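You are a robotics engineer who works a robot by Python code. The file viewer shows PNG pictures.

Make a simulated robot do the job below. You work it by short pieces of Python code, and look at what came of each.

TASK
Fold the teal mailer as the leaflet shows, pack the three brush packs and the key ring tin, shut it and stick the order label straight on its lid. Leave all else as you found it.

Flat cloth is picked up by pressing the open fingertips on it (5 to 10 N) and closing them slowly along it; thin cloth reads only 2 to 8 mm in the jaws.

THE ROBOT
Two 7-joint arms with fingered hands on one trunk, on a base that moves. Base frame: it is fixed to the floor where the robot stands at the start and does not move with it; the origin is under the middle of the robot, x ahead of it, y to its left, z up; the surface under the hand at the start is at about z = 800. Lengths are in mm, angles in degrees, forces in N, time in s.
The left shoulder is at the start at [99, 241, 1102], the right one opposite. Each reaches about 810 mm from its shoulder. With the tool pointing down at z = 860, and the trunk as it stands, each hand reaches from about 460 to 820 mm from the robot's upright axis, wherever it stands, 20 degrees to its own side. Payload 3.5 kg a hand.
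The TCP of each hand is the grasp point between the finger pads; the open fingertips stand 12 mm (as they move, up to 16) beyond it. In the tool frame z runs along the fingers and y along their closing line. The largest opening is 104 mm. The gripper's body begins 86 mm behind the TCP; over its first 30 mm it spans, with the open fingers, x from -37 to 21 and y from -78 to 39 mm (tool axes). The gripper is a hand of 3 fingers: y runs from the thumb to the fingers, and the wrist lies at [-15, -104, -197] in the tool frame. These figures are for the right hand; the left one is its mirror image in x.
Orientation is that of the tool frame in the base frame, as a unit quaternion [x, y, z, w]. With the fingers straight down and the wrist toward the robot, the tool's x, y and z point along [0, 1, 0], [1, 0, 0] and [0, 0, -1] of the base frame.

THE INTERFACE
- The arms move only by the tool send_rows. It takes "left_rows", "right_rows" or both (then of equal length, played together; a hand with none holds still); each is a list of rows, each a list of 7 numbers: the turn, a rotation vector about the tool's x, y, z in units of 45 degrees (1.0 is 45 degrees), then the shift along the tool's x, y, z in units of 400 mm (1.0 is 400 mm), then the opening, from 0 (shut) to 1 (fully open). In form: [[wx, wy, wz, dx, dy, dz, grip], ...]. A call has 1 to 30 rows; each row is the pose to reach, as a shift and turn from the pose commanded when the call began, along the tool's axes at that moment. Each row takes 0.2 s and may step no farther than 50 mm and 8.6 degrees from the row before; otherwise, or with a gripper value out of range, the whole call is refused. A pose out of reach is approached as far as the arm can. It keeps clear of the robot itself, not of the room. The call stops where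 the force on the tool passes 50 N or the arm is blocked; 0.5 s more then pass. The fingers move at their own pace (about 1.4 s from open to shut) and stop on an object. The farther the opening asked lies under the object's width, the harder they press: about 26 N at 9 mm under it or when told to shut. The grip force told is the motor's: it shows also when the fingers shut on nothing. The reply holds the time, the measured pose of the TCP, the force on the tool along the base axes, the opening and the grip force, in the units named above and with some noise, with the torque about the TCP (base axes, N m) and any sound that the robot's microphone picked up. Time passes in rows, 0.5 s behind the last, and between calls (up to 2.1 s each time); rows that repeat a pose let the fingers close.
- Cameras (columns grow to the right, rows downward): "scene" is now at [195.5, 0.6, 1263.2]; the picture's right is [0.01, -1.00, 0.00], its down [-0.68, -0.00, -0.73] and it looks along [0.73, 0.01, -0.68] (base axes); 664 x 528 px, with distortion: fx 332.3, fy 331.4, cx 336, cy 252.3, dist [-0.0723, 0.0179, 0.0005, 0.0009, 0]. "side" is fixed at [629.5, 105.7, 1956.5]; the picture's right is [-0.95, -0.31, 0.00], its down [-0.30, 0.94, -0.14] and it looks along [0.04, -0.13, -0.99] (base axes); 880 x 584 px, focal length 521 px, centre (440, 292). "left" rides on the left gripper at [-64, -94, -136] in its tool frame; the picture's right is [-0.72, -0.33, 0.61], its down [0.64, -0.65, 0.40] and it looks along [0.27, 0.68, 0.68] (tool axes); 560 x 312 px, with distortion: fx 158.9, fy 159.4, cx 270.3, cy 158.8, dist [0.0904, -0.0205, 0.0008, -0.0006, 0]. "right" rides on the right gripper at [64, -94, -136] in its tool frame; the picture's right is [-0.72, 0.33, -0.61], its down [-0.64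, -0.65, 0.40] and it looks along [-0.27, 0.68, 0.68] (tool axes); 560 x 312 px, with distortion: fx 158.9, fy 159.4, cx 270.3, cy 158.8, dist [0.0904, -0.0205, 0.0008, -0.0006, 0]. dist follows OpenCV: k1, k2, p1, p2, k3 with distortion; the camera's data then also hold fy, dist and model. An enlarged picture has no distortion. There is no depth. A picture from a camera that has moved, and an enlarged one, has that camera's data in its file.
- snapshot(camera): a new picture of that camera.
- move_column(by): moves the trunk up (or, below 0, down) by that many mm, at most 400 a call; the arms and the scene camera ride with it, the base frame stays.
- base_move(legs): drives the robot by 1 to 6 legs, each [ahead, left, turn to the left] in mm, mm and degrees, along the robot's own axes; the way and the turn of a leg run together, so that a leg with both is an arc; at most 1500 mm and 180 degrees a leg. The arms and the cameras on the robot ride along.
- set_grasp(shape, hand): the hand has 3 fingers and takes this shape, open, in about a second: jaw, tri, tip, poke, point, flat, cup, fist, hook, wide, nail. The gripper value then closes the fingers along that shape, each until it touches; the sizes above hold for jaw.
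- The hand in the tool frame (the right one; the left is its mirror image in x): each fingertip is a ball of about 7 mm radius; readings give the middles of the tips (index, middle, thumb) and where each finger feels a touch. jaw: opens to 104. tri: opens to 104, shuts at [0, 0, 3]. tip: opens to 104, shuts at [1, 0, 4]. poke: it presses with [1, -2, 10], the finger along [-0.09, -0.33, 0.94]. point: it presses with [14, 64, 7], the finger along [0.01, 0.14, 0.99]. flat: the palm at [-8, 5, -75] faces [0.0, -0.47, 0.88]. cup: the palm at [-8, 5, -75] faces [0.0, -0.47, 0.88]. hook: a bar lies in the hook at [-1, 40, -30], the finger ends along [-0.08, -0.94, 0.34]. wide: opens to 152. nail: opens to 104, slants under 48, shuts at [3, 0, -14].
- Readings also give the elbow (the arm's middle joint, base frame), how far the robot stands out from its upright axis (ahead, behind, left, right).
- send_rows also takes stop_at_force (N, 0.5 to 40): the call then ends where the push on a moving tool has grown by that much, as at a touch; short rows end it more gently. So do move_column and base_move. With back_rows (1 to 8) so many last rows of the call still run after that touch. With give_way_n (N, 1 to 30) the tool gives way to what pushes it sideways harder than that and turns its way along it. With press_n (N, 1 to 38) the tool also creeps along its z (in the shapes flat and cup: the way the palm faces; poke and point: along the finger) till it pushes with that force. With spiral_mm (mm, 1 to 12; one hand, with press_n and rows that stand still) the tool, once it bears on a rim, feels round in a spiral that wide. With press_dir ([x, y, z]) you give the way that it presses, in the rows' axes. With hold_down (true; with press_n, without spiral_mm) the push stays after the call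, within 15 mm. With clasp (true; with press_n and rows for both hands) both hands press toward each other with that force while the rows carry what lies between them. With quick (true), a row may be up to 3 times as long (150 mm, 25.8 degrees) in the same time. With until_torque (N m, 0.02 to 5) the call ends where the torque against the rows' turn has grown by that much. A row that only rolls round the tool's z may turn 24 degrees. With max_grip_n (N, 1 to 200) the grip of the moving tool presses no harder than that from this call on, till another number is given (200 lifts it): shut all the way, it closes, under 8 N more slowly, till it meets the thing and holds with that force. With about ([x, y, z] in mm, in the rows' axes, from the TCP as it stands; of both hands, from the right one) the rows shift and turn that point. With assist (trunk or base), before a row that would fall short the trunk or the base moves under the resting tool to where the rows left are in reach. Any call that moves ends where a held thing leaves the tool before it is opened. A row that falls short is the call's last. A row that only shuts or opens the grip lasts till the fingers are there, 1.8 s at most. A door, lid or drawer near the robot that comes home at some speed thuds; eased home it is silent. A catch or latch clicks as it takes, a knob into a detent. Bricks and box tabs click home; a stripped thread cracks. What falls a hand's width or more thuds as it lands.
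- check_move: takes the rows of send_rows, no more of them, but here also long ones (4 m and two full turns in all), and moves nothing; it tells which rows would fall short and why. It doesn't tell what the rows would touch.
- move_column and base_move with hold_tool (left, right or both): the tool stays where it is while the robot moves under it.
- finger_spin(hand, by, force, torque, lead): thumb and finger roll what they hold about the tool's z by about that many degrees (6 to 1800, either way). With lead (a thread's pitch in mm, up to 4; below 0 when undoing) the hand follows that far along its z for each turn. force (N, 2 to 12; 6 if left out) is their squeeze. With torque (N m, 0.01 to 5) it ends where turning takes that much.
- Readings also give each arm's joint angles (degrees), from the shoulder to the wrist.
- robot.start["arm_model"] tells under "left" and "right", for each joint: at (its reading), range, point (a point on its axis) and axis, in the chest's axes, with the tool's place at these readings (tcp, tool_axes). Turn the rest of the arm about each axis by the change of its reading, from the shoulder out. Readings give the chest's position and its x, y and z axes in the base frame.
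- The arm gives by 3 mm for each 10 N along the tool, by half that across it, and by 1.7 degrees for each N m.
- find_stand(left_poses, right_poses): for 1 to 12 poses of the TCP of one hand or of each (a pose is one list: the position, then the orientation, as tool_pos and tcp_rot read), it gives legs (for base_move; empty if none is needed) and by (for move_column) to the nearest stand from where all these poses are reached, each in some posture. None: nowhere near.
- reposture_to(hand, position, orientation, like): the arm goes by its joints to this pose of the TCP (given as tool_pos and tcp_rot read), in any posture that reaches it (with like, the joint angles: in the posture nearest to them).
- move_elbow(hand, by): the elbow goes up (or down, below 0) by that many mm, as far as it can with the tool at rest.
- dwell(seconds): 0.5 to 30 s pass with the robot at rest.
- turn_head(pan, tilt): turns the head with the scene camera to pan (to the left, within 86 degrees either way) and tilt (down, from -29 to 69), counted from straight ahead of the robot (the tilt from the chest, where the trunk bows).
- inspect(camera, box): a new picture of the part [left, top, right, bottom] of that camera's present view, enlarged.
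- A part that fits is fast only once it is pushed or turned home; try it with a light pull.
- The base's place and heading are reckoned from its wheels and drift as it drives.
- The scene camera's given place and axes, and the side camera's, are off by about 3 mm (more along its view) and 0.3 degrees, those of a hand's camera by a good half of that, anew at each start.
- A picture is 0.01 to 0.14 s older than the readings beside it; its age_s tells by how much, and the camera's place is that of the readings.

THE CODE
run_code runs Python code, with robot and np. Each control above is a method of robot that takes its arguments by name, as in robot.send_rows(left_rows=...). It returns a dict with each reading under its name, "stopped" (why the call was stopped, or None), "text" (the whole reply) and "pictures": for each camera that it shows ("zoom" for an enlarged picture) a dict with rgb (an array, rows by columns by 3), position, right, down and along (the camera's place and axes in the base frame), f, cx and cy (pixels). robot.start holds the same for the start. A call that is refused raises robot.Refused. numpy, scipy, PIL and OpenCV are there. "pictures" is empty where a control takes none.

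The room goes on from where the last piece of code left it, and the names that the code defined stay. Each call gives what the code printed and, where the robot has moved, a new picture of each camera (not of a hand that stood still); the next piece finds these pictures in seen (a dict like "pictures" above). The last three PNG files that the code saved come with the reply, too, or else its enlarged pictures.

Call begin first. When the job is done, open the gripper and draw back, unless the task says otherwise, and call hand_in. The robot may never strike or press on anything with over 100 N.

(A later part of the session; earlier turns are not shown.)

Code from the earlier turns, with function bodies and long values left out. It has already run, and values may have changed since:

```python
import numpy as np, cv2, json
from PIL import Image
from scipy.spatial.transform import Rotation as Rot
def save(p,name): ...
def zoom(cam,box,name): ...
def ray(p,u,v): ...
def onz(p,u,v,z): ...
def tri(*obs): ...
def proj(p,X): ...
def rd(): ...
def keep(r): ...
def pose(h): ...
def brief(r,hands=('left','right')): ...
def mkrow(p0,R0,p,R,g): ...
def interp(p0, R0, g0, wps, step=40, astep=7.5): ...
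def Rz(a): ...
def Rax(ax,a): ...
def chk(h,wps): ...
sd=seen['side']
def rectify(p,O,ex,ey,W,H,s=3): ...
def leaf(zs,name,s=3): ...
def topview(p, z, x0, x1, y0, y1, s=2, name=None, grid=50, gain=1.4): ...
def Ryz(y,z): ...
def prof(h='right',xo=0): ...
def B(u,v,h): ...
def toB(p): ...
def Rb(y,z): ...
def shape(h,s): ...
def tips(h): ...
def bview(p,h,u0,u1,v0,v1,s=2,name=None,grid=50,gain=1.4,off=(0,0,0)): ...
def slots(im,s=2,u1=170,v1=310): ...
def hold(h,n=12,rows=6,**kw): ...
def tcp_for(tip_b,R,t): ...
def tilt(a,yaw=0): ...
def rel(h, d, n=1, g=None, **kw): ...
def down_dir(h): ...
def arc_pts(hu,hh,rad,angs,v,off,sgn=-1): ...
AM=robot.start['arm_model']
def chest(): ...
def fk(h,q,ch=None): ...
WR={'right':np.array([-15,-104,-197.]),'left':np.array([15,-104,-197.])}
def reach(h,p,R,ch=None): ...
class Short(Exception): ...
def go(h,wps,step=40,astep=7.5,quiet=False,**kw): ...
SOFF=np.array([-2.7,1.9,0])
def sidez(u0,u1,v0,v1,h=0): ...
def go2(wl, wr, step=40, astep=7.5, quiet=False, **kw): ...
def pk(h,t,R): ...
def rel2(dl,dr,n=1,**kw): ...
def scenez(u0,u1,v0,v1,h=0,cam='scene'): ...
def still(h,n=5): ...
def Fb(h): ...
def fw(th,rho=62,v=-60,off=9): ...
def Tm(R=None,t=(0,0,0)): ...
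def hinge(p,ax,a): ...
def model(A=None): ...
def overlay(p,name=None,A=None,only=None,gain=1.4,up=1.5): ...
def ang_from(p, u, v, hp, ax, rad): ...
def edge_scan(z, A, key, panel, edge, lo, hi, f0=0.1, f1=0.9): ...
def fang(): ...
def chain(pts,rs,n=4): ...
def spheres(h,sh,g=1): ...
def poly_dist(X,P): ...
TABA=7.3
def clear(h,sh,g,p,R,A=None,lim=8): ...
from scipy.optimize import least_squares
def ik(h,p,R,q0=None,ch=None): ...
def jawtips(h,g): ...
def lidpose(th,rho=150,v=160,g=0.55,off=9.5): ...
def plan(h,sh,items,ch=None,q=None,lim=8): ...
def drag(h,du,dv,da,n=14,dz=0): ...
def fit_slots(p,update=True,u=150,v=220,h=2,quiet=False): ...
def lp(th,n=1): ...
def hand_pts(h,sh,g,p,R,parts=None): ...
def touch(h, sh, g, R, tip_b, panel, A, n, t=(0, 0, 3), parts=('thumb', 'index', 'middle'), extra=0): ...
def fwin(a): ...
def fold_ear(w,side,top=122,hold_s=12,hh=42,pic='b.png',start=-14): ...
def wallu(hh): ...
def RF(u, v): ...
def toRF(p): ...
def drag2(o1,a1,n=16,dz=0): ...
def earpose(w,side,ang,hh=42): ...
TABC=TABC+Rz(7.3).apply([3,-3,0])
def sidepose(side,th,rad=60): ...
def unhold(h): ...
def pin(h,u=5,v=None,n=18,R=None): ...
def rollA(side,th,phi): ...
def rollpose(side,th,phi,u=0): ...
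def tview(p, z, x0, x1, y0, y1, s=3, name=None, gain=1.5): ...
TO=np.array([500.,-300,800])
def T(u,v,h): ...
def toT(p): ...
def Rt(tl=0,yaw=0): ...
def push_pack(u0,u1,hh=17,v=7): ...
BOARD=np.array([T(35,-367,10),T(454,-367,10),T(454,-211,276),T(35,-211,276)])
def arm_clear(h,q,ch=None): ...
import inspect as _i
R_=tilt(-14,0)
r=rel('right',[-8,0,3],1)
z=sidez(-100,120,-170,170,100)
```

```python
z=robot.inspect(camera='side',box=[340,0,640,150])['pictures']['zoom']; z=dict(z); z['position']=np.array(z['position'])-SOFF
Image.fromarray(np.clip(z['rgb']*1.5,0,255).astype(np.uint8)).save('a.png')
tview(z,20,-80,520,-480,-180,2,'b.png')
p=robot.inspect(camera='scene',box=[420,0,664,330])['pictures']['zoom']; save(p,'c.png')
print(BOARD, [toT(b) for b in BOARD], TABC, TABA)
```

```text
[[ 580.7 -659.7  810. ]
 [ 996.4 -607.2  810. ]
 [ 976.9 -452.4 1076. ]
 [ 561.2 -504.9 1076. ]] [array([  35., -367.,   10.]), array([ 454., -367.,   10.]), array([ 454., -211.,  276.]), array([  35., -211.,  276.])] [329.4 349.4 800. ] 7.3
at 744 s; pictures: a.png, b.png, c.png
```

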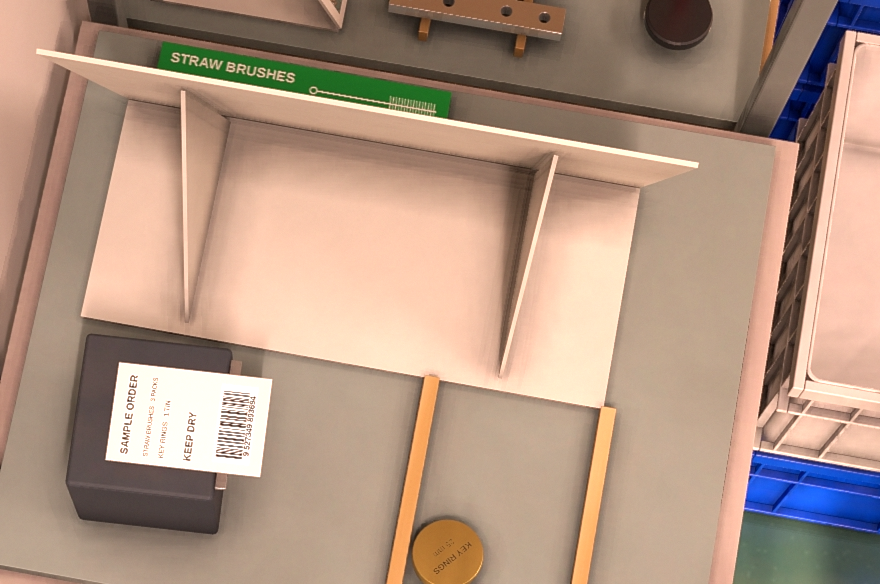

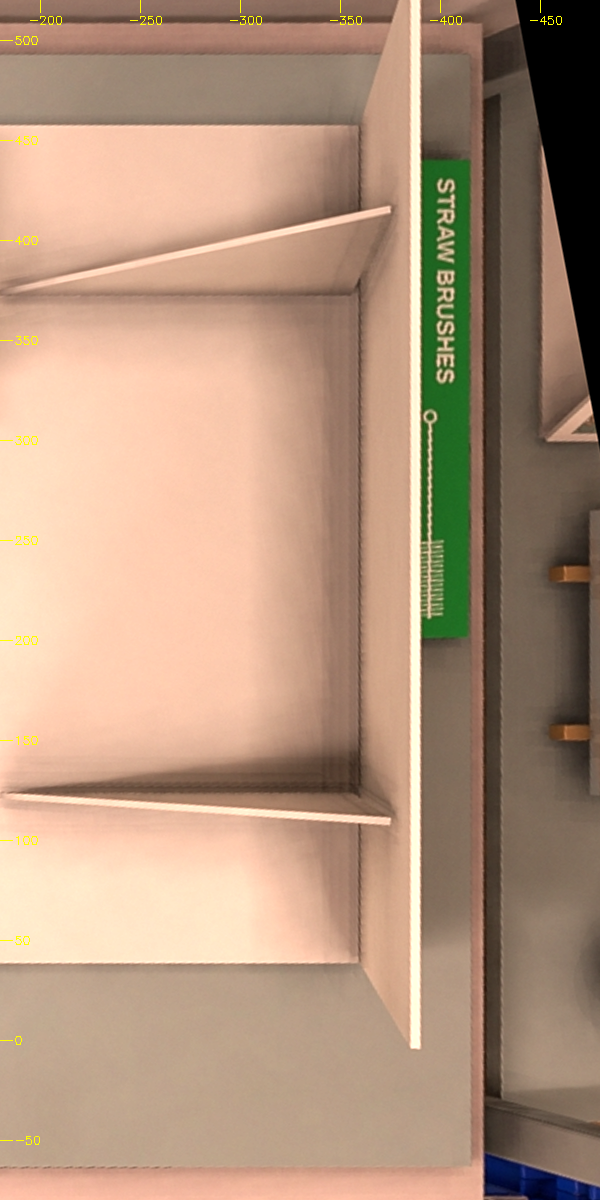

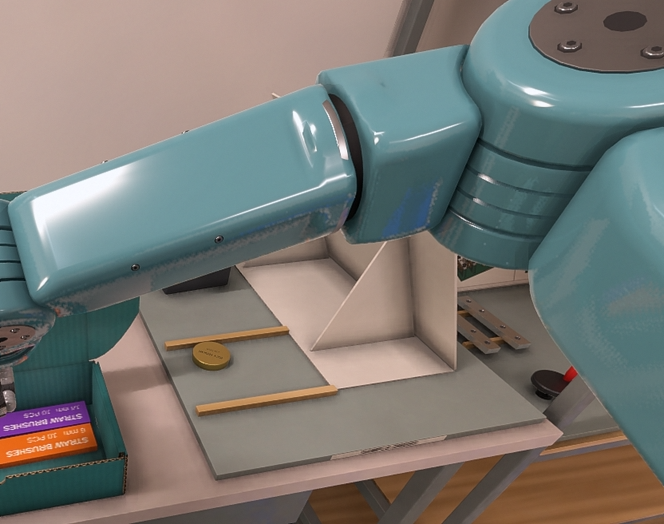

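```python
print(AM['right']['range'], AM['left']['range'], WR)
print([l for l in rd()['text'].split('\n') if l.startswith(('robot x','chest','stands','trunk','right_elbow','left_elbow'))])
print([k for k in rd().keys()])
```

```text
[[-66.0, 170.0], [-23.0, 147.0], [-147.0, 147.0], [2.0, 144.0], [-164.0, 164.0], [-115.0, 115.0], [-172.0, 172.0]] [[-66.0, 170.0], [-23.0, 147.0], [-147.0, 147.0], [2.0, 144.0], [-164.0, 164.0], [-115.0, 115.0], [-172.0, 172.0]] {'right': array([ -15., -104., -197.]), 'left': array([  15., -104., -197.])}
['left_elbow: [16.6, 422.9, 1043.2]', 'right_elbow: [314.0, -329.9, 1211.7]', 'trunk travel left (down, up): [-228.0, 526.0]', 'robot x, y, heading: [-97.5, -112.0, 7.1]', 'stands out: [585.0, 240.0, 599.0, 326.0]', 'chest position: [-26.7, -101.4, 1133.1]', 'chest axes: [[0.9737, 0.1196, -0.1938], [-0.1219, 0.9925, -0.0001], [0.1923, 0.0237, 0.981]]']
['stopped', 'text', 't', 'left_tool_pos', 'left_tcp_rot', 'left_wrist_force', 'left_ft_torque', 'left_gripper_width', 'left_grasp_force', 'left_shape', 'left_fingertips', 'left_joint angles', 'left_elbow', 'right_tool_pos', 'right_tcp_rot', 'right_wrist_force', 'right_ft_torque', 'right_gripper_width', 'right_grasp_force', 'right_shape', 'right_fingertips', 'right_joint angles', 'right_elbow', "right joints allow a turn about the tool's z of", 'trunk travel left (down, up)', 'robot x, y, heading', 'stands out', 'chest position', 'chest axes', 'head pan, tilt', 'pictures']
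at 744 s; pictures: none, as the robot has not moved
```

```python
for h,w_ in (('left',(RF(290,470)+[0,0,250],Rt(10,-66),0.4)),('right',(RF(400,-200)+[0,0,90],Rt(35,-10),0.4))):
    q,e=ik(h,w_[0],w_[1]); print(h,np.round(q),e,reach(h,w_[0],w_[1]),toT(w_[0]))
go('left',[(RF(290,470)+[0,0,250],Rt(10,-66),0.4)])
go('right',[(RF(400,-120)+[0,0,140],Rt(15,-5),0.4),(RF(400,-200)+[0,0,90],Rt(35,-10),0.4)])
r=keep(robot.turn_head(pan=-38,tilt=25))
p1=robot.snapshot(camera='scene')['pictures']['scene']
Image.fromarray(cv2.resize(np.clip(p1['rgb']*1.3,0,255).astype(np.uint8),None,fx=2,fy=2,interpolation=cv2.INTER_CUBIC)).save('a.png')
```

```text
left [-42.  68.  87. 104. -50. 103. 124.] 0.009600941460619013 402.98848143327496 [-278.4  730.9  250. ]
right [  29.   43.  -74.  144.  -51. -102.   76.] 39.904183900622094 186.26811678339732 [-169.6   60.7   90. ]
t=745.6 stop=None
 left p=[ 133.4  388.5 1050.5] F=[ 0.  -0.2 -0.4] w=41.1 gf=0.0 y=[0.51, -0.84, 0.17] z=[0.09, -0.15, -0.98] j=[-6, 64, 66, 104, -58, 116, 134]
  left joints allow a turn about the tool's z of: [30.0, -40.0]
t=747.0 stop=None
 right p=[ 334.2 -154.5  940.8] F=[ 0.1 -0.3  0.1] w=41.9 gf=0.2 y=[0.98, 0.05, 0.21] z=[0.21, 0.01, -0.98] j=[124, 24, -116, 144, 49, -92, 128]
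  right hand out of reach, approached as far as the arm can: row 5 (row 5: joint 4 at its end (1 is at the shoulder); short by 36.0 mm and 3.0 degrees) | right joints allow a turn about the tool's z of: [50.0, 0.0]
Traceback (most recent call last):
  File "code103", line 4, in <module>
    go('right',[(RF(400,-120)+[0,0,140],Rt(15,-5),0.4),(RF(400,-200)+[0,0,90],Rt(35,-10),0.4)])
    ~~^^^^^^^^^^^^^^^^^^^^^^^^^^^^^^^^^^^^^^^^^^^^^^^^^^^^^^^^^^^^^^^^^^^^^^^^^^^^^^^^^^^^^^^^^
  File "code23", line 33, in go
    brief(r,(h,)); raise Short(str(r['stopped']))
                   ^^^^^^^^^^^^^^^^^^^^^^^^^^^^^^
Short: None
at 747 s; pictures: scene, right, left, side
```

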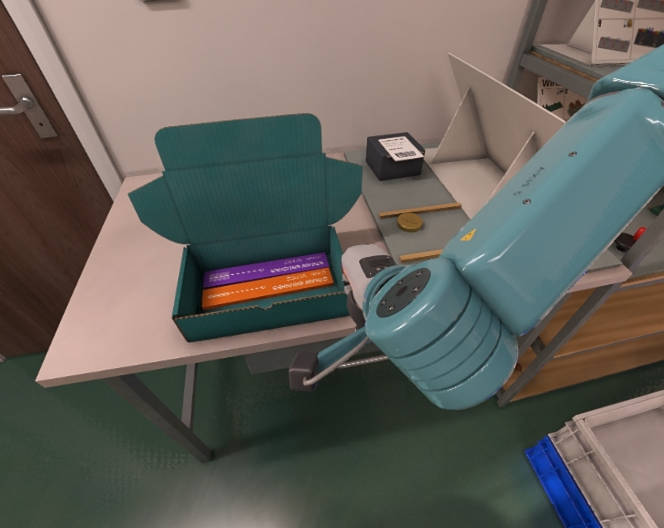

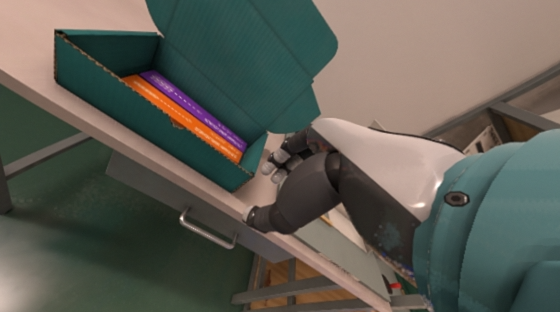

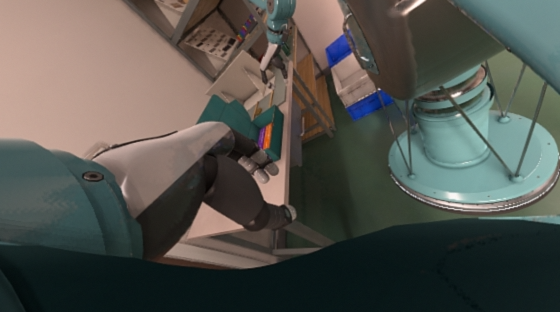

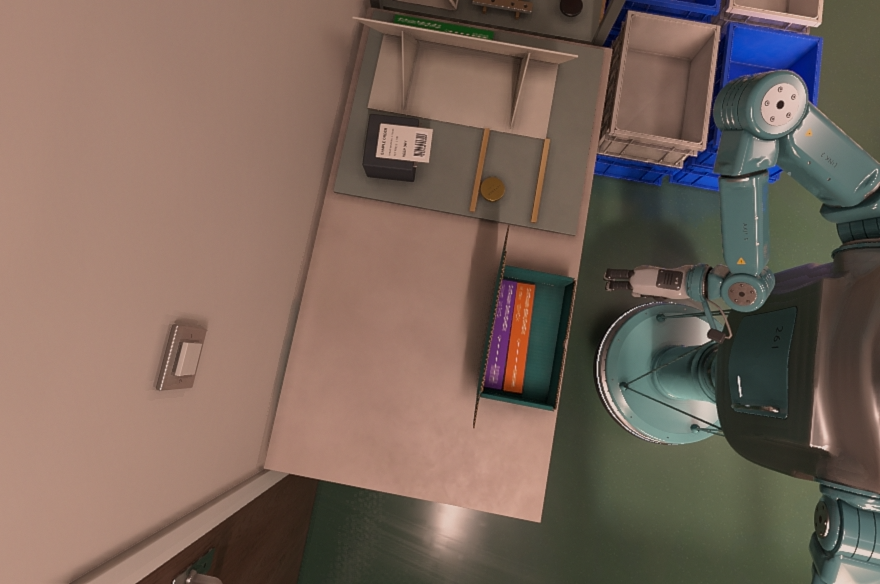

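```python
w_=(B(-90,-140,130),tilt(10,0),0.4); q,e=ik('right',w_[0],w_[1]); print(np.round(q),e,reach('right',w_[0],w_[1]))
assert e<2
go('right',[w_])
r=keep(robot.move_elbow(hand='right',by=-250)); brief(r,('right',)); print(r['right_elbow'])
r=keep(robot.turn_head(pan=-35,tilt=25))
p1=robot.snapshot(camera='scene')['pictures']['scene']
Image.fromarray(cv2.resize(np.clip(p1['rgb']*1.3,0,255).astype(np.uint8),None,fx=2,fy=2,interpolation=cv2.INTER_CUBIC)).save('a.png')
```

```text
[ 110.   37. -106.  132.   41.  -84.  102.] 0.007885621088271668 289.70069803382705
t=747.8 stop=None
 right p=[ 407.  -160.9  930.7] F=[0.2 0.1 0.6] w=42.0 gf=0.1 y=[0.98, 0.13, 0.17] z=[0.17, 0.01, -0.98] j=[124, 32, -121, 131, 44, -74, 111]
  right joints allow a turn about the tool's z of: [80.0, -60.0]
t=749.7 stop=None
 right p=[ 407.1 -160.9  929.3] F=[ 0.5 -0.3 -0.1] w=42.0 gf=0.1 y=[0.98, 0.13, 0.17] z=[0.17, 0.02, -0.98] j=[63, 30, -56, 131, 22, -106, 65]
[257.2, -444.4, 980.1]
at 751 s; pictures: scene, right, side, a.png
```

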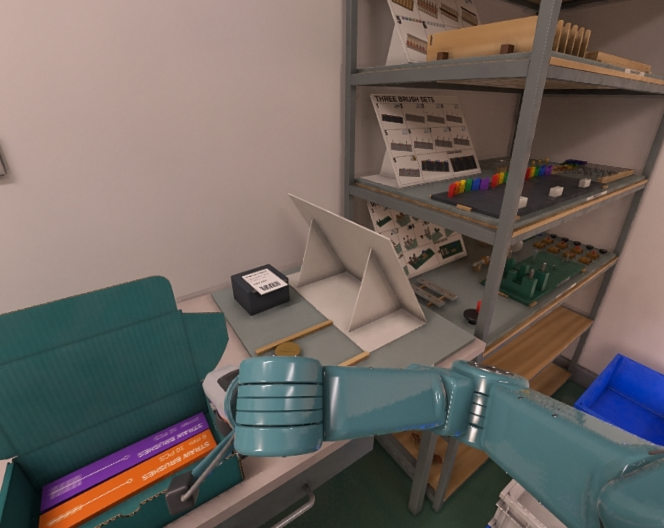

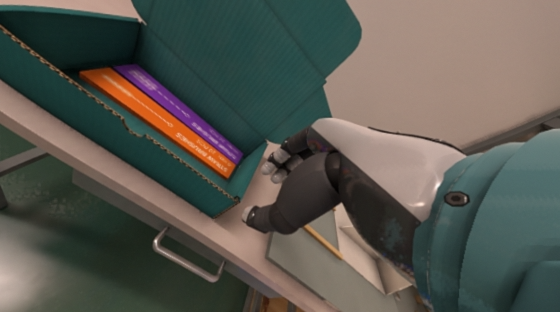

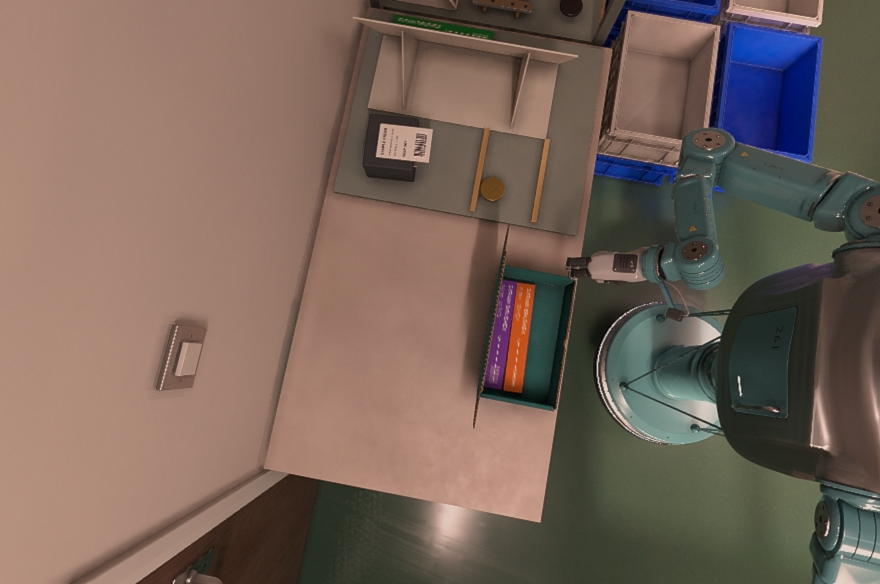

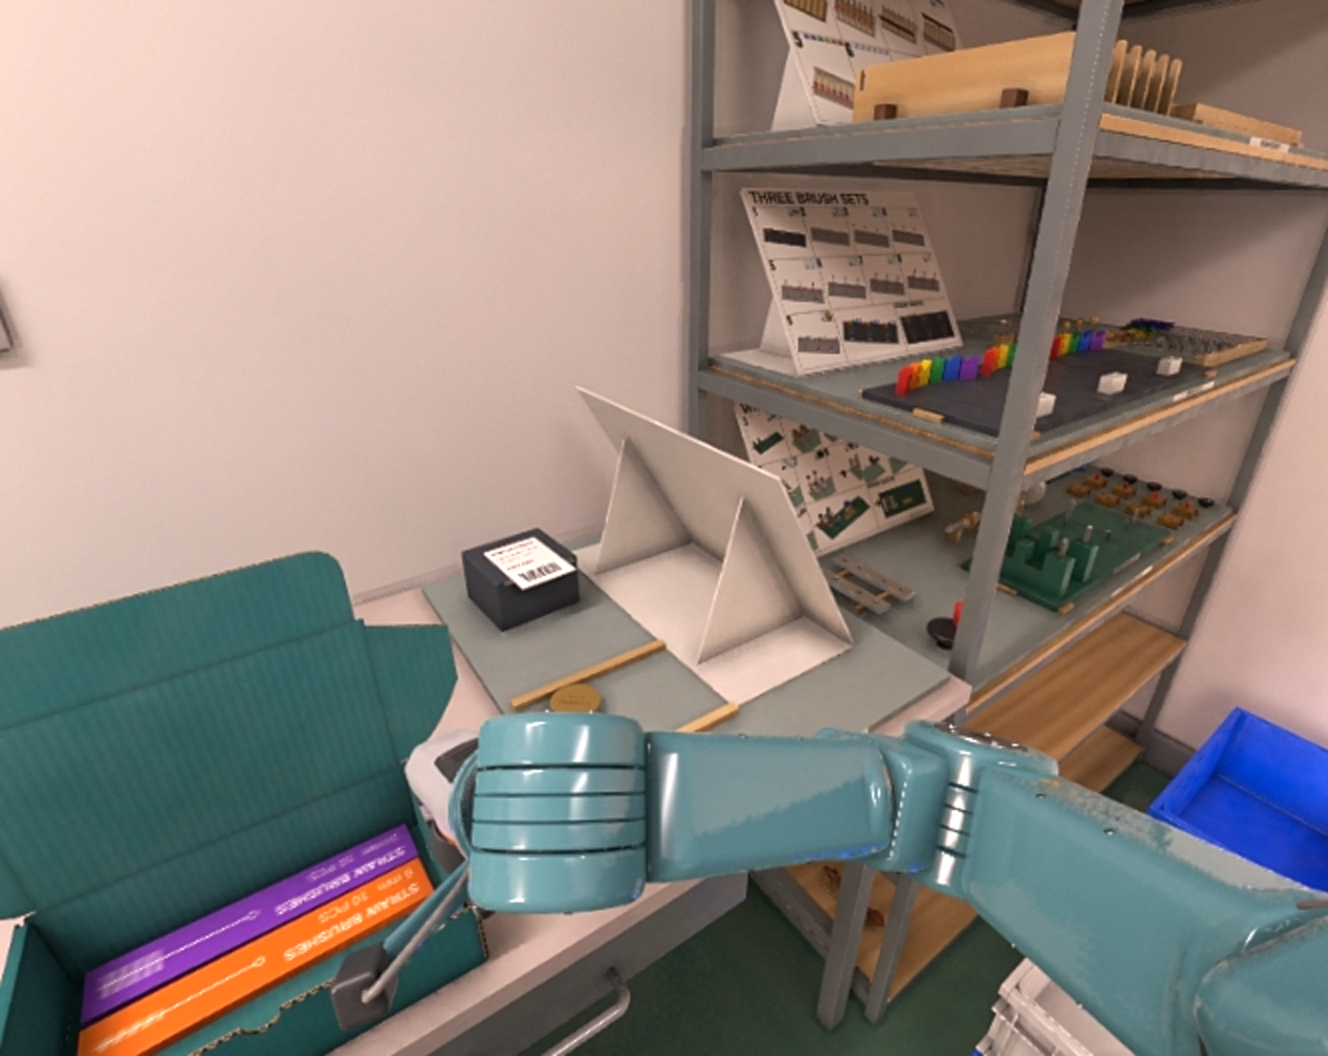

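```python
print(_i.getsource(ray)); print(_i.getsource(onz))
c=np.array(p1['position']); print(toT(c))
print('post foot',toT(onz(p1,(437.5,511),0)),'table leg',toT(onz(p1,(414,514),0)))
def rT(p,px):
    d=ray(p,px); d=d[1] if isinstance(d,tuple) else d
    return toT(np.array(p['position'])),Rz(-7.2).apply(d)
def atv(p,px,v):
    o,d=rT(p,px); return o+d*(v-o[1])/d[1]
for n,px in dict(postL=(499,228),postR=(513,228),postL2=(529,60),postR2=(549,60),railTopNear=(497,231),railBotNear=(495,246),railTopFar=(350,185),railBotFar=(350,195),r2TopNear=(529,60),r2BotNear=(527,76),r2TopFar=(352,74),r2BotFar=(352,85),lowRail=(476,345)).items():
    print(n,[np.round(atv(p1,px,v)) for v in (-440,-460,-480)])
sd=dict(robot.snapshot(camera='side')['pictures']['side']); sd['position']=np.array(sd['position'])-SOFF
z=robot.inspect(camera='side',box=[560,0,660,70])['pictures']['zoom']; z=dict(z); z['position']=np.array(z['position'])-SOFF
Image.fromarray(np.clip(z['rgb']*1.6,0,255).astype(np.uint8)).save('a.png'); zs=z
```

```text
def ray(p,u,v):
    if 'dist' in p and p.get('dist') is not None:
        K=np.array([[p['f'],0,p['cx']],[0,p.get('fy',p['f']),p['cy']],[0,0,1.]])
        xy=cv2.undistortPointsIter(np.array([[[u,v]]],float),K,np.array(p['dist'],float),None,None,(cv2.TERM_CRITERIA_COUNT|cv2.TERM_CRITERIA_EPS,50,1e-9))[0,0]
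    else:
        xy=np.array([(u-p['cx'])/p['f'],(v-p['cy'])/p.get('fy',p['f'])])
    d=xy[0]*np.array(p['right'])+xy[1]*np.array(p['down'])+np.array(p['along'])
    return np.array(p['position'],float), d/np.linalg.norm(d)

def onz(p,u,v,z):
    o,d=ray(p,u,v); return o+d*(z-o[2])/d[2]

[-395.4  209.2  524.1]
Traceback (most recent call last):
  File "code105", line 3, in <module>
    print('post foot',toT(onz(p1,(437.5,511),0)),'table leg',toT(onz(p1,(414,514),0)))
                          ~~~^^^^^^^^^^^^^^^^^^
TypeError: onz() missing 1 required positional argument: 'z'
at 751 s; pictures: none, as the robot has not moved
```

```python
print('post foot',toT(onz(p1,437.5,511,0)),'table leg',toT(onz(p1,414,514,0)))
def rT(p,px):
    o,d=ray(p,*px); return toT(o),Rz(-7.2).apply(d)
def atv(p,px,v):
    o,d=rT(p,px); return o+d*(v-o[1])/d[1]
for n,px in dict(postL=(499,228),postR=(513,228),postL2=(529,60),postR2=(549,60),railTopNear=(497,231),railBotNear=(495,246),railTopFar=(350,185),railBotFar=(350,195),r2TopNear=(529,60),r2BotNear=(527,76),r2TopFar=(352,74),r2BotFar=(352,85),lowRail=(476,345)).items():
    print(n,[np.round(atv(p1,px,v)) for v in (-440,-460,-480)])
z=robot.inspect(camera='side',box=[560,0,660,70])['pictures']['zoom']; z=dict(z); z['position']=np.array(z['position'])-SOFF
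Image.fromarray(np.clip(z['rgb']*1.6,0,255).astype(np.uint8)).save('a.png'); zs=z
```

```text
post foot [ -81.6 -457.3 -800. ] table leg [ -38.5 -381.9 -800. ]
postL [array([ -68., -440.,  282.]), array([ -58., -460.,  274.]), array([ -48., -480.,  267.])]
postR [array([ -97., -440.,  291.]), array([ -88., -460.,  283.]), array([ -78., -480.,  276.])]
postL2 [array([ -62., -440.,  595.]), array([ -51., -460.,  598.]), array([ -41., -480.,  600.])]
postR2 [array([ -96., -440.,  593.]), array([ -87., -460.,  595.]), array([ -78., -480.,  598.])]
railTopNear [array([ -65., -440.,  274.]), array([ -55., -460.,  266.]), array([ -45., -480.,  258.])]
railBotNear [array([ -68., -440.,  240.]), array([ -58., -460.,  231.]), array([ -47., -480.,  223.])]
railTopFar [array([ 445., -440.,  270.]), array([ 471., -460.,  263.]), array([ 497., -480.,  255.])]
railBotFar [array([ 444., -440.,  237.]), array([ 470., -460.,  229.]), array([ 496., -480.,  220.])]
r2TopNear [array([ -62., -440.,  595.]), array([ -51., -460.,  598.]), array([ -41., -480.,  600.])]
r2BotNear [array([ -63., -440.,  570.]), array([ -53., -460.,  571.]), array([ -43., -480.,  572.])]
r2TopFar [array([ 444., -440.,  595.]), array([ 470., -460.,  597.]), array([ 496., -480.,  599.])]
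r2BotFar [array([ 443., -440.,  566.]), array([ 469., -460.,  567.]), array([ 495., -480.,  568.])]
lowRail [array([ -76., -440.,  -25.]), array([ -66., -460.,  -42.]), array([ -56., -480.,  -59.])]
at 751 s; pictures: a.png
```

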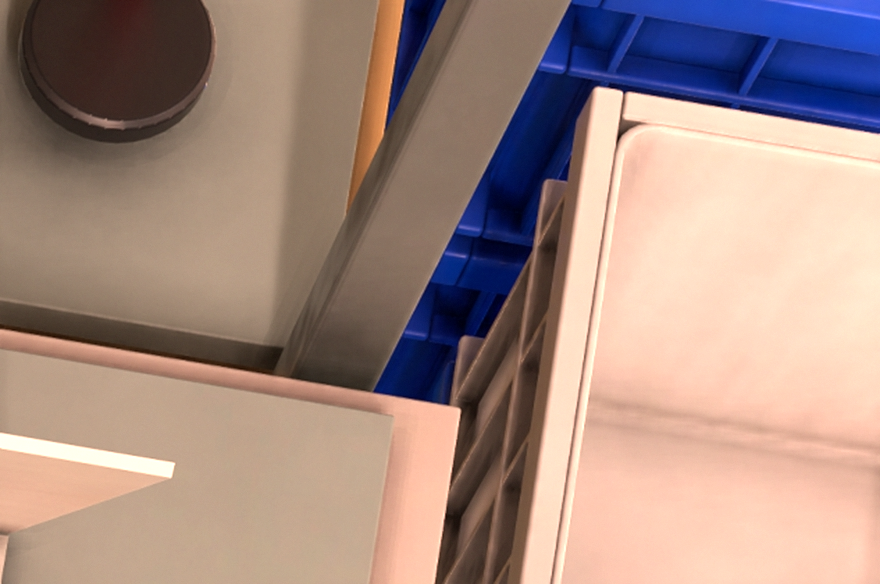

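```python
def isect(a,b):
    (o1,d1),(o2,d2)=a,b
    t=np.linalg.solve(np.array([d1[:2],-d2[:2]]).T,(o2-o1)[:2]); return o1[:2]+d1[:2]*t[0]
print('far edge',isect(rT(zs,(296,375)),rT(p1,(499,228))),isect(rT(zs,(470,2)),rT(p1,(529,60))))
print('near edge',isect(rT(zs,(375,390)),rT(p1,(510,228))),isect(rT(zs,(568,5)),rT(p1,(544,60))))
sd=dict(robot.snapshot(camera='side')['pictures']['side']); sd['position']=np.array(sd['position'])-SOFF
tview(sd,-800,-1000,0,-1100,100,0.8,'a.png')
r=keep(robot.turn_head(pan=-60,tilt=60))
p2=robot.snapshot(camera='scene')['pictures']['scene']
tview(p2,-800,-1000,0,-1100,100,0.8,'b.png')
```

```text
far edge [ -49.1 -477.3] [ -46.3 -469.7]
near edge [ -73.4 -477.1] [ -71.7 -473.5]
at 752 s; pictures: scene, side, a.png, b.png
```

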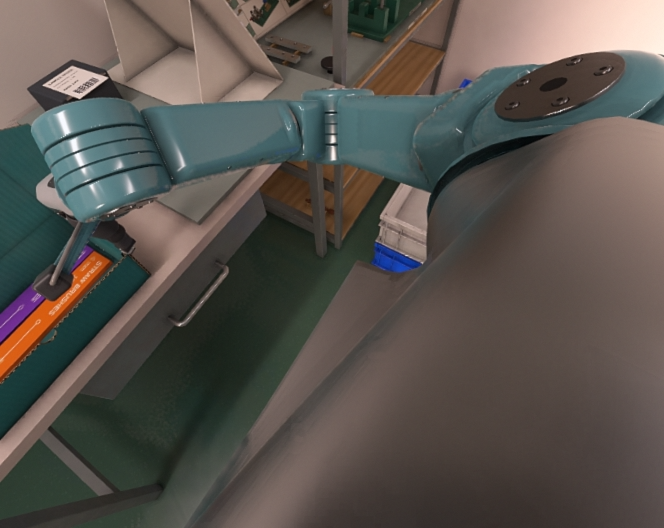

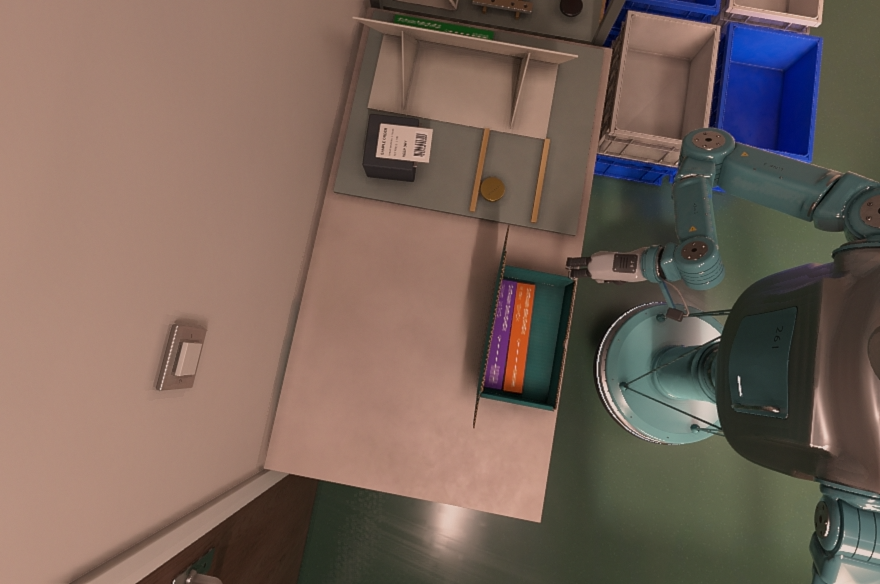

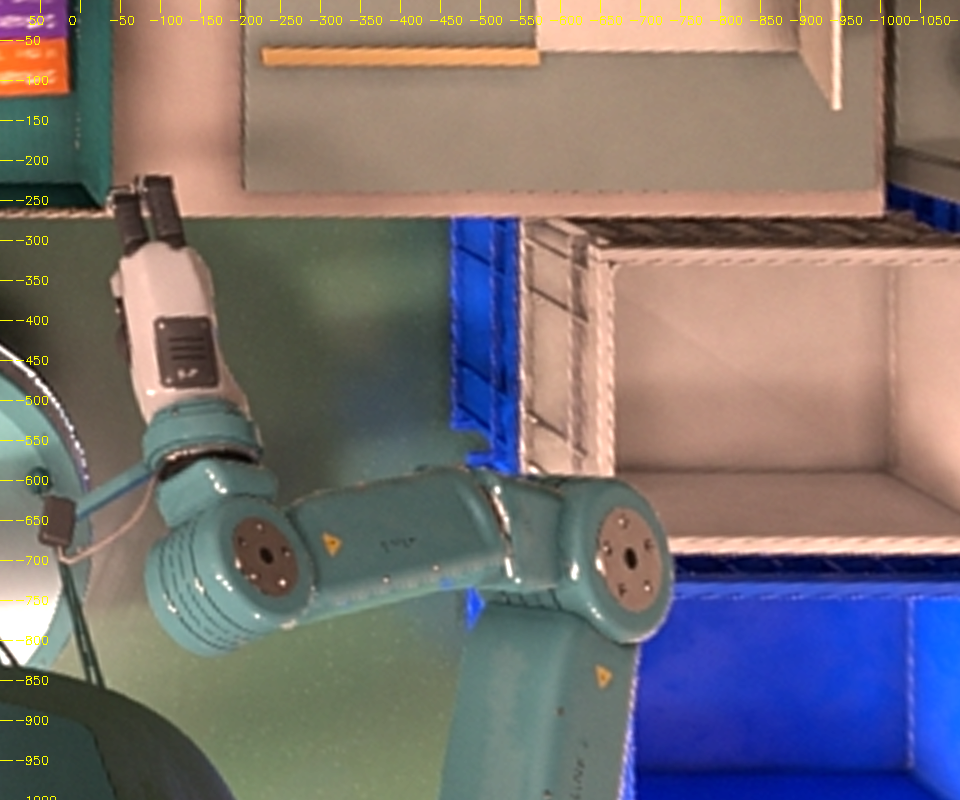

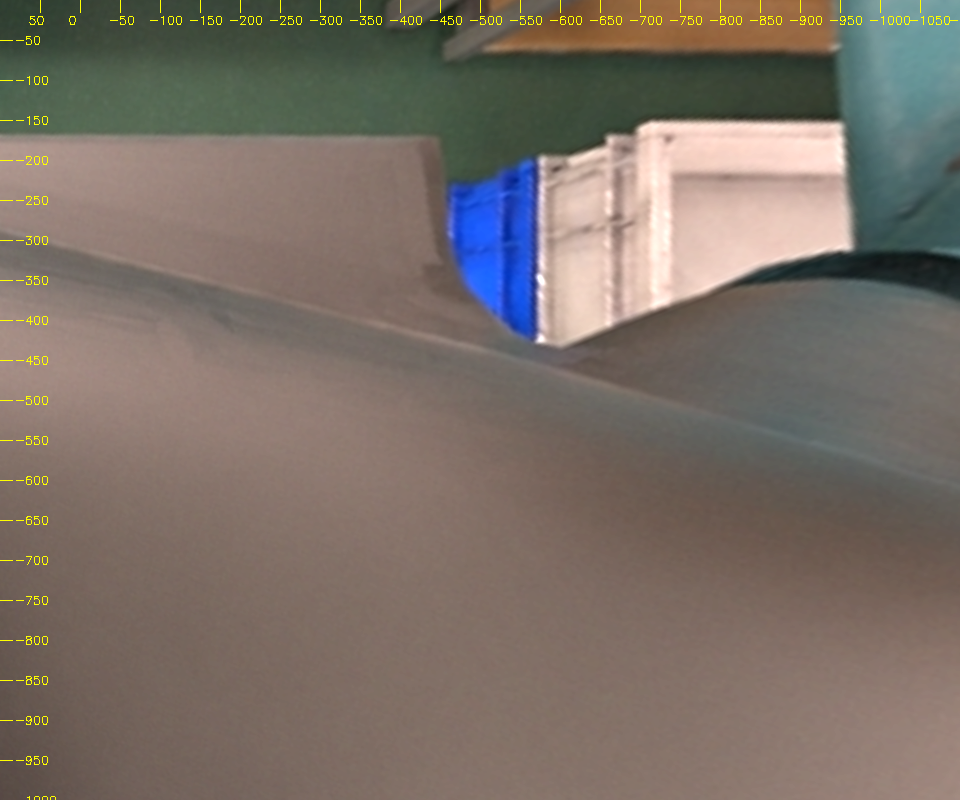

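```python
def toTv(P): return Rz(-7.2).apply(np.atleast_2d(P)-TO)
def boxd(X,lo,hi): return np.linalg.norm(np.maximum(np.maximum(np.array(lo)-X,X-np.array(hi)),0),axis=1)
def env_d(P):
    X=toTv(P)
    return {'board':poly_dist(np.atleast_2d(P),BOARD)-3,'post':boxd(X,(-80,-500,-800),(-45,-460,1200)),
            'rail':np.minimum(boxd(X,(-80,-900,222),(500,-460,290)),boxd(X,(-80,-900,565),(500,-460,610))),
            'table':boxd(X,(-87,-421,-40),(510,700,10))}
def env_clear(h,q,ch=None,g=0.6,sh='jaw',skip=('thumb','index','middle')):
    p,Rm,pts,_=fk(h,q,ch); s,el,wr=pts[1],pts[3],pts[5]
    parts={'ua':(np.linspace(s,el,12),np.full(12,60.)),'fa':(np.linspace(el,wr,12),np.linspace(52,46,12))}
    for k,S in spheres(h,sh,g).items():
        if k not in skip: parts[k]=(p+S[:,:3]@Rm.T,S[:,3])
    out={}
    for k,(P,rr) in parts.items():
        for n,d in env_d(P).items(): out[k+'/'+n]=float((d-rr).min())
    return out,toT(el)
c0,A0=chest(); x,y,a=rd()['robot x, y, heading']
CL=Rz(-a).apply(c0-[x,y,0]); AL=Rz(-a).as_matrix()@A0
def chest_at(u,v,hd,dz=0):
    b=T(u,v,-800); R_=Rz(7.2+hd); return (b+R_.apply(CL)+[0,0,dz],R_.as_matrix()@AL)
def Rg(pitch,lean,yaw=0):  # closing line across the pack, leaning right, pointing forward
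    return Rz(7.2+yaw)*Rot.from_rotvec([np.radians(lean),0,0])*Rot.from_rotvec([0,-np.radians(pitch),0])*Rz(-7.2)*Rt(0,-90)
print(np.round(Rz(-7.2).apply(Rg(20,15).apply(WR['right']))),CL)
def family(h,p,R,ch,n=14):
    rg=np.array(AM[h]['range']); Rm=R.as_matrix(); out=[]
    c,A=ch; s=c+A@np.array([20,240.5 if h=='left' else -240.5,0]); w=p+R.apply(WR[h]); ax=(w-s)/np.linalg.norm(w-s)
    up=np.array([0,0,1.])-ax*ax[2]; up/=np.linalg.norm(up); rt=np.cross(ax,up)
    q=np.array([110,20,-120,60,70,-90,130.])
    for sw in np.arange(-15,136,25):
        dirn=np.cos(np.radians(sw))*up+np.sin(np.radians(sw))*rt; nrm=np.cross(ax,dirn)
        def f(q):
            pp,RR,pts,_=fk(h,q,ch); e=pts[3]-s
            return np.concatenate([pp-p,Rot.from_matrix(RR@Rm.T).as_rotvec()*200,[e@nrm*0.3,min(e@dirn,0)]])
        s_=least_squares(f,q,bounds=(rg[:,0],rg[:,1]),max_nfev=30); 
        err=np.linalg.norm(s_.fun)
        if err<2: q=s_.x
        out.append((sw,s_.x,err))
    return out
for (u,v,hd,dz,pitch,lean,gu) in [(-380,0,10,80,20,15,300),(-380,-30,20,100,15,15,300),(-390,30,10,60,30,15,290),(-380,-60,30,100,10,15,315)]:
    ch=chest_at(u,v,hd,dz); p=T(gu,-396,24); R_=Rg(pitch,lean)
    print((u,v,hd,dz,pitch,lean,gu),'reach',round(reach('right',p,R_,ch)),'sh',np.round(toT(ch[0]+ch[1]@[20,-240.5,0])))
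    for sw,q,err in family('right',p,R_,ch):
        o,el=env_clear('right',q,ch); k=sorted(o,key=o.get)[:3]
        print('  ',sw,round(err),np.round(q).astype(int).tolist(),np.round(el),[(a,round(o[a])) for a in k])
```

```text
[-81.  54. 201.] [  68.9    0.8 1136.7]
(-380, 0, 10, 80, 20, 15, 300) reach 521 sh [-252. -221.  413.]
   -15 29 [103, 40, -147, 59, 89, -45, 140] [  19. -357.  399.] [('wrist/board', 24), ('fa/board', 30), ('cam/board', 41)]
   10 18 [105, 41, -147, 62, 86, -44, 142] [  15. -365.  405.] [('wrist/board', 27), ('fa/board', 33), ('palm/board', 45)]
   35 3 [106, 43, -147, 65, 83, -43, 144] [  10. -373.  409.] [('wrist/board', 32), ('fa/board', 37), ('ua/post', 43)]
   60 0 [95, 51, -121, 65, 68, -54, 140] [ -10. -400.  375.] [('ua/post', 9), ('fa/post', 17), ('wrist/board', 32)]
   85 0 [74, 54, -83, 65, 51, -66, 132] [ -34. -412.  325.] [('ua/post', -11), ('fa/post', -3), ('ua/rail', -1)]
   110 0 [56, 48, -47, 65, 34, -75, 122] [ -51. -400.  272.] [('ua/post', 0), ('ua/rail', 0), ('fa/post', 8)]
   135 0 [46, 37, -19, 65, 16, -81, 109] [ -60. -366.  228.] [('wrist/board', 32), ('ua/post', 34), ('ua/rail', 34)]
(-380, -30, 20, 100, 15, 15, 300) reach 507 sh [-215. -225.  433.]
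   -15 32 [103, 52, -147, 64, 87, -47, 140] [  50. -370.  418.] [('wrist/board', 26), ('fa/board', 32), ('cam/board', 38)]
   10 20 [105, 54, -147, 67, 84, -47, 142] [  46. -379.  422.] [('wrist/board', 30), ('fa/board', 36), ('cam/board', 42)]
   35 5 [106, 56, -147, 70, 81, -46, 144] [  40. -388.  425.] [('wrist/board', 36), ('fa/board', 41), ('ua/post', 46)]
   60 0 [91, 63, -118, 71, 68, -56, 140] [  17. -415.  393.] [('ua/post', 14), ('fa/post', 25), ('fa/rail', 34)]
   85 0 [60, 64, -69, 71, 52, -69, 132] [ -10. -427.  338.] [('ua/post', -12), ('fa/post', -4), ('ua/rail', -2)]
   110 0 [39, 55, -30, 71, 35, -80, 121] [ -32. -413.  282.] [('ua/rail', -13), ('ua/post', -11), ('fa/rail', -5)]
   135 0 [33, 42, -5, 71, 16, -86, 107] [ -44. -375.  233.] [('ua/rail', 25), ('ua/post', 25), ('fa/rail', 33)]
(-390, 30, 10, 60, 30, 15, 290) reach 499 sh [-262. -191.  393.]
   -15 35 [107, 47, -147, 69, 69, -42, 159] [ -11. -361.  392.] [('wrist/board', 9), ('fa/board', 15), ('palm/board', 33)]
   10 23 [108, 49, -147, 71, 67, -41, 160] [ -16. -368.  396.] [('wrist/board', 14), ('fa/board', 19), ('palm/board', 36)]
   35 6 [109, 51, -147, 73, 65, -41, 161] [ -22. -376.  398.] [('wrist/board', 19), ('fa/board', 24), ('ua/post', 27)]
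   60 0 [97, 58, -123, 74, 56, -50, 154] [ -45. -401.  366.] [('ua/post', -1), ('fa/post', 7), ('wrist/board', 20)]
   85 0 [69, 61, -78, 74, 43, -61, 142] [ -73. -412.  308.] [('ua/post', -12), ('ua/rail', -9), ('fa/post', -4)]
   110 0 [46, 53, -39, 74, 29, -70, 128] [ -92. -396.  248.] [('ua/post', 5), ('ua/rail', 5), ('fa/post', 13)]
   135 0 [38, 40, -12, 74, 14, -76, 113] [-101. -357.  197.] [('wrist/board', 20), ('fa/board', 26), ('palm/board', 42)]
(-380, -60, 30, 100, 10, 15, 315) reach 506 sh [-184. -224.  433.]
   -15 33 [104, 62, -147, 64, 91, -51, 133] [  80. -371.  418.] [('wrist/board', 30), ('fa/board', 35), ('cam/board', 36)]
   10 22 [106, 64, -147, 67, 88, -51, 135] [  75. -380.  422.] [('wrist/board', 33), ('fa/board', 39), ('cam/board', 40)]
   35 6 [108, 67, -147, 70, 84, -50, 137] [  68. -391.  425.] [('wrist/board', 39), ('fa/board', 44), ('cam/board', 45)]
   60 0 [87, 74, -114, 71, 72, -59, 135] [  47. -416.  396.] [('ua/post', 34), ('fa/rail', 34), ('wrist/board', 40)]
   85 0 [41, 71, -48, 71, 55, -73, 128] [  20. -428.  341.] [('ua/rail', 0), ('fa/rail', 6), ('ua/post', 9)]
   110 0 [24, 59, -12, 71, 37, -83, 117] [  -1. -414.  284.] [('ua/rail', -14), ('fa/rail', -6), ('ua/post', 4)]
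   135 0 [23, 45, 9, 71, 17, -90, 104] [ -12. -376.  235.] [('ua/rail', 24), ('ua/post', 30), ('fa/rail', 32)]
at 752 s; pictures: none, as the robot has not moved
```

```python
ch=chest(); _,_,pts,_=fk('right',rd()['right_joint angles'],ch); L1=np.linalg.norm(pts[3]-pts[1]); L2=np.linalg.norm(pts[5]-pts[3]); print(L1,L2)
HS={k:S for k,S in spheres('right','jaw',0.6).items() if k in('wrist','palm','cam')}
def quickclear(ch,p,R,sws=(40,60,80,100)):
    c,A=ch; s=c+A@np.array([20,-240.5,0]); w=p+R.apply(WR['right']); d=np.linalg.norm(w-s)
    if d>560: return -100-(d-560),d
    ax=(w-s)/d; up=np.array([0,0,1.])-ax*ax[2]; up/=np.linalg.norm(up); rt=np.cross(ax,up)
    a=(L1**2-L2**2+d*d)/(2*d); rr=np.sqrt(L1**2-a*a)
    P=[p+R.apply(S[:,:3]) for S in HS.values()]; Rr=[S[:,3] for S in HS.values()]
    for sw in sws:
        el=s+a*ax+rr*(np.cos(np.radians(sw))*up+np.sin(np.radians(sw))*rt)
        P+= [np.linspace(s,el,8),np.linspace(el,w,10)]; Rr+=[np.full(8,60.),np.linspace(52,46,10)]
    P=np.concatenate(P);Rr=np.concatenate(Rr)
    return min((dd-Rr).min() for dd in env_d(P).values()),d
rng=np.random.default_rng(0); res=[]
for i in range(5000):
    x=(rng.uniform(-430,-370),rng.uniform(-160,160),rng.uniform(-10,35),rng.uniform(0,260),rng.uniform(0,30),rng.uniform(12,22),rng.uniform(290,321))
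    ch=chest_at(*x[:4]); R_=Rg(x[4],x[5]); c1,d=quickclear(ch,T(x[6],-396,24),R_)
    if c1>20:
        c2,d2=quickclear(ch,T(x[6],-385,75),R_); res.append((min(c1,c2),c1,c2,d,x))
res.sort(key=lambda t:-t[0])
for t in res[:14]: print(np.round(t[:4]),np.round(t[4]))
```

```text
302.98809672389467 279.88910908325425
[ 49.  49.  50. 550.] [-373.   56.   24.   71.    5.   18.  310.]
[ 48.  49.  48. 540.] [-425.   31.   31.    9.   15.   18.  317.]
[ 48.  48.  52. 559.] [-379.   89.   14.   61.   18.   20.  319.]
[ 48.  48.  52. 521.] [-379.   76.   35.   89.   15.   18.  290.]
[ 48.  48.  51. 558.] [-411.   52.   33.  128.   16.   20.  300.]
[ 47.  47.  47. 557.] [-383.  -50.   33.  154.    1.   17.  317.]
[ 47.  47.  53. 534.] [-376.   53.   32.   89.   14.   18.  320.]
[ 47.  49.  47. 554.] [-398.   53.   23.  103.   20.   20.  319.]
[ 47.  47.  49. 543.] [-378.   92.   11.    8.   16.   20.  301.]
[ 47.  47.  49. 556.] [-425.   54.   22.   66.   24.   21.  318.]
[ 46.  47.  46. 556.] [-412.   -9.   30.   89.    3.   16.  301.]
[ 46.  49.  46. 543.] [-385.   23.   31.  122.    9.   17.  308.]
[ 45.  45.  52. 535.] [-376.   99.   24.   43.   19.   19.  314.]
[ 45.  45.  47. 539.] [-399.   96.   16.   47.   26.   22.  301.]
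at 752 s; pictures: none, as the robot has not moved
```

```python
res=[]
for i in range(7000):
    x=(rng.uniform(-410,-365),rng.uniform(-165,100),rng.uniform(-10,40),rng.uniform(0,260),rng.uniform(0,20),10,rng.uniform(285,321))
    ch=chest_at(*x[:4]); R_=Rg(x[4],x[5]); c1,d=quickclear(ch,T(x[6],-396,24),R_,(40,60,80))
    if c1>10:
        c2,d2=quickclear(ch,T(x[6],-396,70),R_,(40,60,80)); res.append((min(c1,c2),c1,c2,d,x))
res.sort(key=lambda t:-t[0])
for t in res[:14]: print(np.round(t[:4]),np.round(t[4]))
for x in [res[0][4],(-380,-30,25,90,5,10,305),(-380,-10,20,60,8,10,305)]:
    ch=chest_at(*x[:4]); p=T(x[6],-396,24); R_=Rg(x[4],x[5])
    print(np.round(x),'reach',round(reach('right',p,R_,ch)),'sh',np.round(toT(ch[0]+ch[1]@[20,-240.5,0])))
    for sw,q,err in family('right',p,R_,ch):
        o,el=env_clear('right',q,ch); k=sorted(o,key=o.get)[:3]
        print('  ',sw,round(err),np.round(q).astype(int).tolist(),np.round(el),[(a,round(o[a])) for a in k])
```

```text
[ 25.  25.  42. 558.] [-398.  -24.   18.   82.    0.   10.  295.]
[ 25.  25.  47. 553.] [-391.  -38.   28.  148.    0.   10.  296.]
[ 25.  25.  49. 557.] [-369.   63.   30.  111.    0.   10.  307.]
[ 25.  25.  27. 560.] [-404.  -34.   12.    0.    0.   10.  296.]
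[ 25.  25.  49. 557.] [-389.   78.   30.   90.    0.   10.  288.]
[ 25.  25.  49. 553.] [-394.    3.   32.  150.    0.   10.  286.]
[ 25.  25.  28. 526.] [-368. -115.   39.  210.    0.   10.  286.]
[ 25.  25.  49. 551.] [-377.  -65.   36.  188.    0.   10.  309.]
[ 25.  25.  49. 555.] [-382.  -64.   30.  156.    1.   10.  314.]
[ 25.  25.  30. 545.] [-375.  -70.   27.  179.    0.   10.  292.]
[ 25.  25.  49. 521.] [-370.   61.   27.   19.    0.   10.  293.]
[ 25.  25.  42. 542.] [-391.  -92.   38.  166.    1.   10.  307.]
[ 25.  25.  42. 522.] [-369.  -73.   38.  152.    1.   10.  308.]
[ 25.  25.  49. 560.] [-366.   45.   25.   96.    0.   10.  321.]
[-398.  -24.   18.   82.    0.   10.  295.] reach 558 sh [-240. -225.  415.]
   -15 15 [95, 37, -147, 33, 113, -63, 106] [  47. -308.  365.] [('cam/board', 22), ('wrist/board', 22), ('fa/board', 28)]
   10 9 [98, 39, -147, 41, 108, -61, 111] [  45. -321.  380.] [('wrist/board', 23), ('cam/board', 23), ('fa/board', 29)]
   35 0 [100, 41, -146, 45, 105, -60, 113] [  43. -330.  387.] [('wrist/board', 25), ('cam/board', 25), ('fa/board', 31)]
   60 0 [90, 47, -116, 45, 82, -69, 114] [  29. -352.  361.] [('wrist/board', 25), ('cam/board', 25), ('fa/board', 31)]
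   85 0 [77, 49, -83, 45, 60, -79, 111] [  17. -361.  328.] [('wrist/board', 25), ('cam/board', 25), ('fa/board', 31)]
   110 0 [65, 45, -51, 45, 38, -86, 104] [   6. -354.  294.] [('wrist/board', 25), ('cam/board', 25), ('fa/board', 31)]
   135 0 [57, 38, -23, 45, 15, -91, 95] [   0. -333.  266.] [('wrist/board', 25), ('cam/board', 25), ('fa/board', 31)]
[-380  -30   25   90    5   10  305] reach 521 sh [-199. -210.  423.]
   -15 28 [103, 53, -147, 56, 96, -57, 125] [  74. -340.  404.] [('wrist/board', 15), ('cam/board', 20), ('fa/board', 21)]
   10 18 [105, 56, -147, 61, 92, -56, 128] [  69. -351.  411.] [('wrist/board', 19), ('cam/board', 23), ('fa/board', 24)]
   35 4 [106, 58, -147, 64, 89, -55, 130] [  64. -361.  415.] [('wrist/board', 23), ('cam/board', 28), ('fa/board', 29)]
   60 0 [91, 65, -117, 65, 74, -66, 128] [  44. -387.  385.] [('wrist/board', 24), ('cam/board', 28), ('fa/board', 30)]
   85 0 [60, 66, -67, 65, 55, -78, 122] [  21. -398.  334.] [('ua/rail', 16), ('fa/rail', 24), ('wrist/board', 24)]
   110 0 [41, 57, -29, 65, 35, -88, 112] [   3. -386.  282.] [('ua/rail', 14), ('fa/rail', 22), ('wrist/board', 24)]
   135 0 [35, 45, -3, 65, 14, -93, 100] [  -6. -353.  238.] [('wrist/board', 24), ('cam/board', 28), ('fa/board', 30)]
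[-380  -10   20   60    8   10  305] reach 519 sh [-215. -205.  393.]
   -15 30 [107, 50, -147, 58, 94, -58, 126] [  55. -342.  390.] [('wrist/board', 14), ('fa/board', 20), ('cam/board', 22)]
   10 20 [109, 52, -147, 61, 91, -57, 128] [  50. -352.  396.] [('wrist/board', 17), ('fa/board', 23), ('cam/board', 25)]
   35 5 [110, 54, -147, 65, 88, -57, 130] [  44. -362.  400.] [('wrist/board', 22), ('fa/board', 27), ('cam/board', 29)]
   60 0 [99, 61, -123, 66, 74, -66, 129] [  27. -386.  372.] [('wrist/board', 23), ('fa/board', 29), ('cam/board', 30)]
   85 0 [71, 63, -77, 66, 55, -78, 122] [   6. -398.  320.] [('ua/rail', 8), ('fa/rail', 16), ('ua/post', 20)]
   110 0 [50, 56, -37, 66, 36, -88, 113] [  -9. -387.  265.] [('ua/rail', 13), ('fa/rail', 21), ('ua/post', 22)]
   135 0 [42, 44, -9, 66, 15, -94, 100] [ -16. -353.  219.] [('wrist/board', 23), ('fa/board', 29), ('cam/board', 30)]
at 752 s; pictures: none, as the robot has not moved
```

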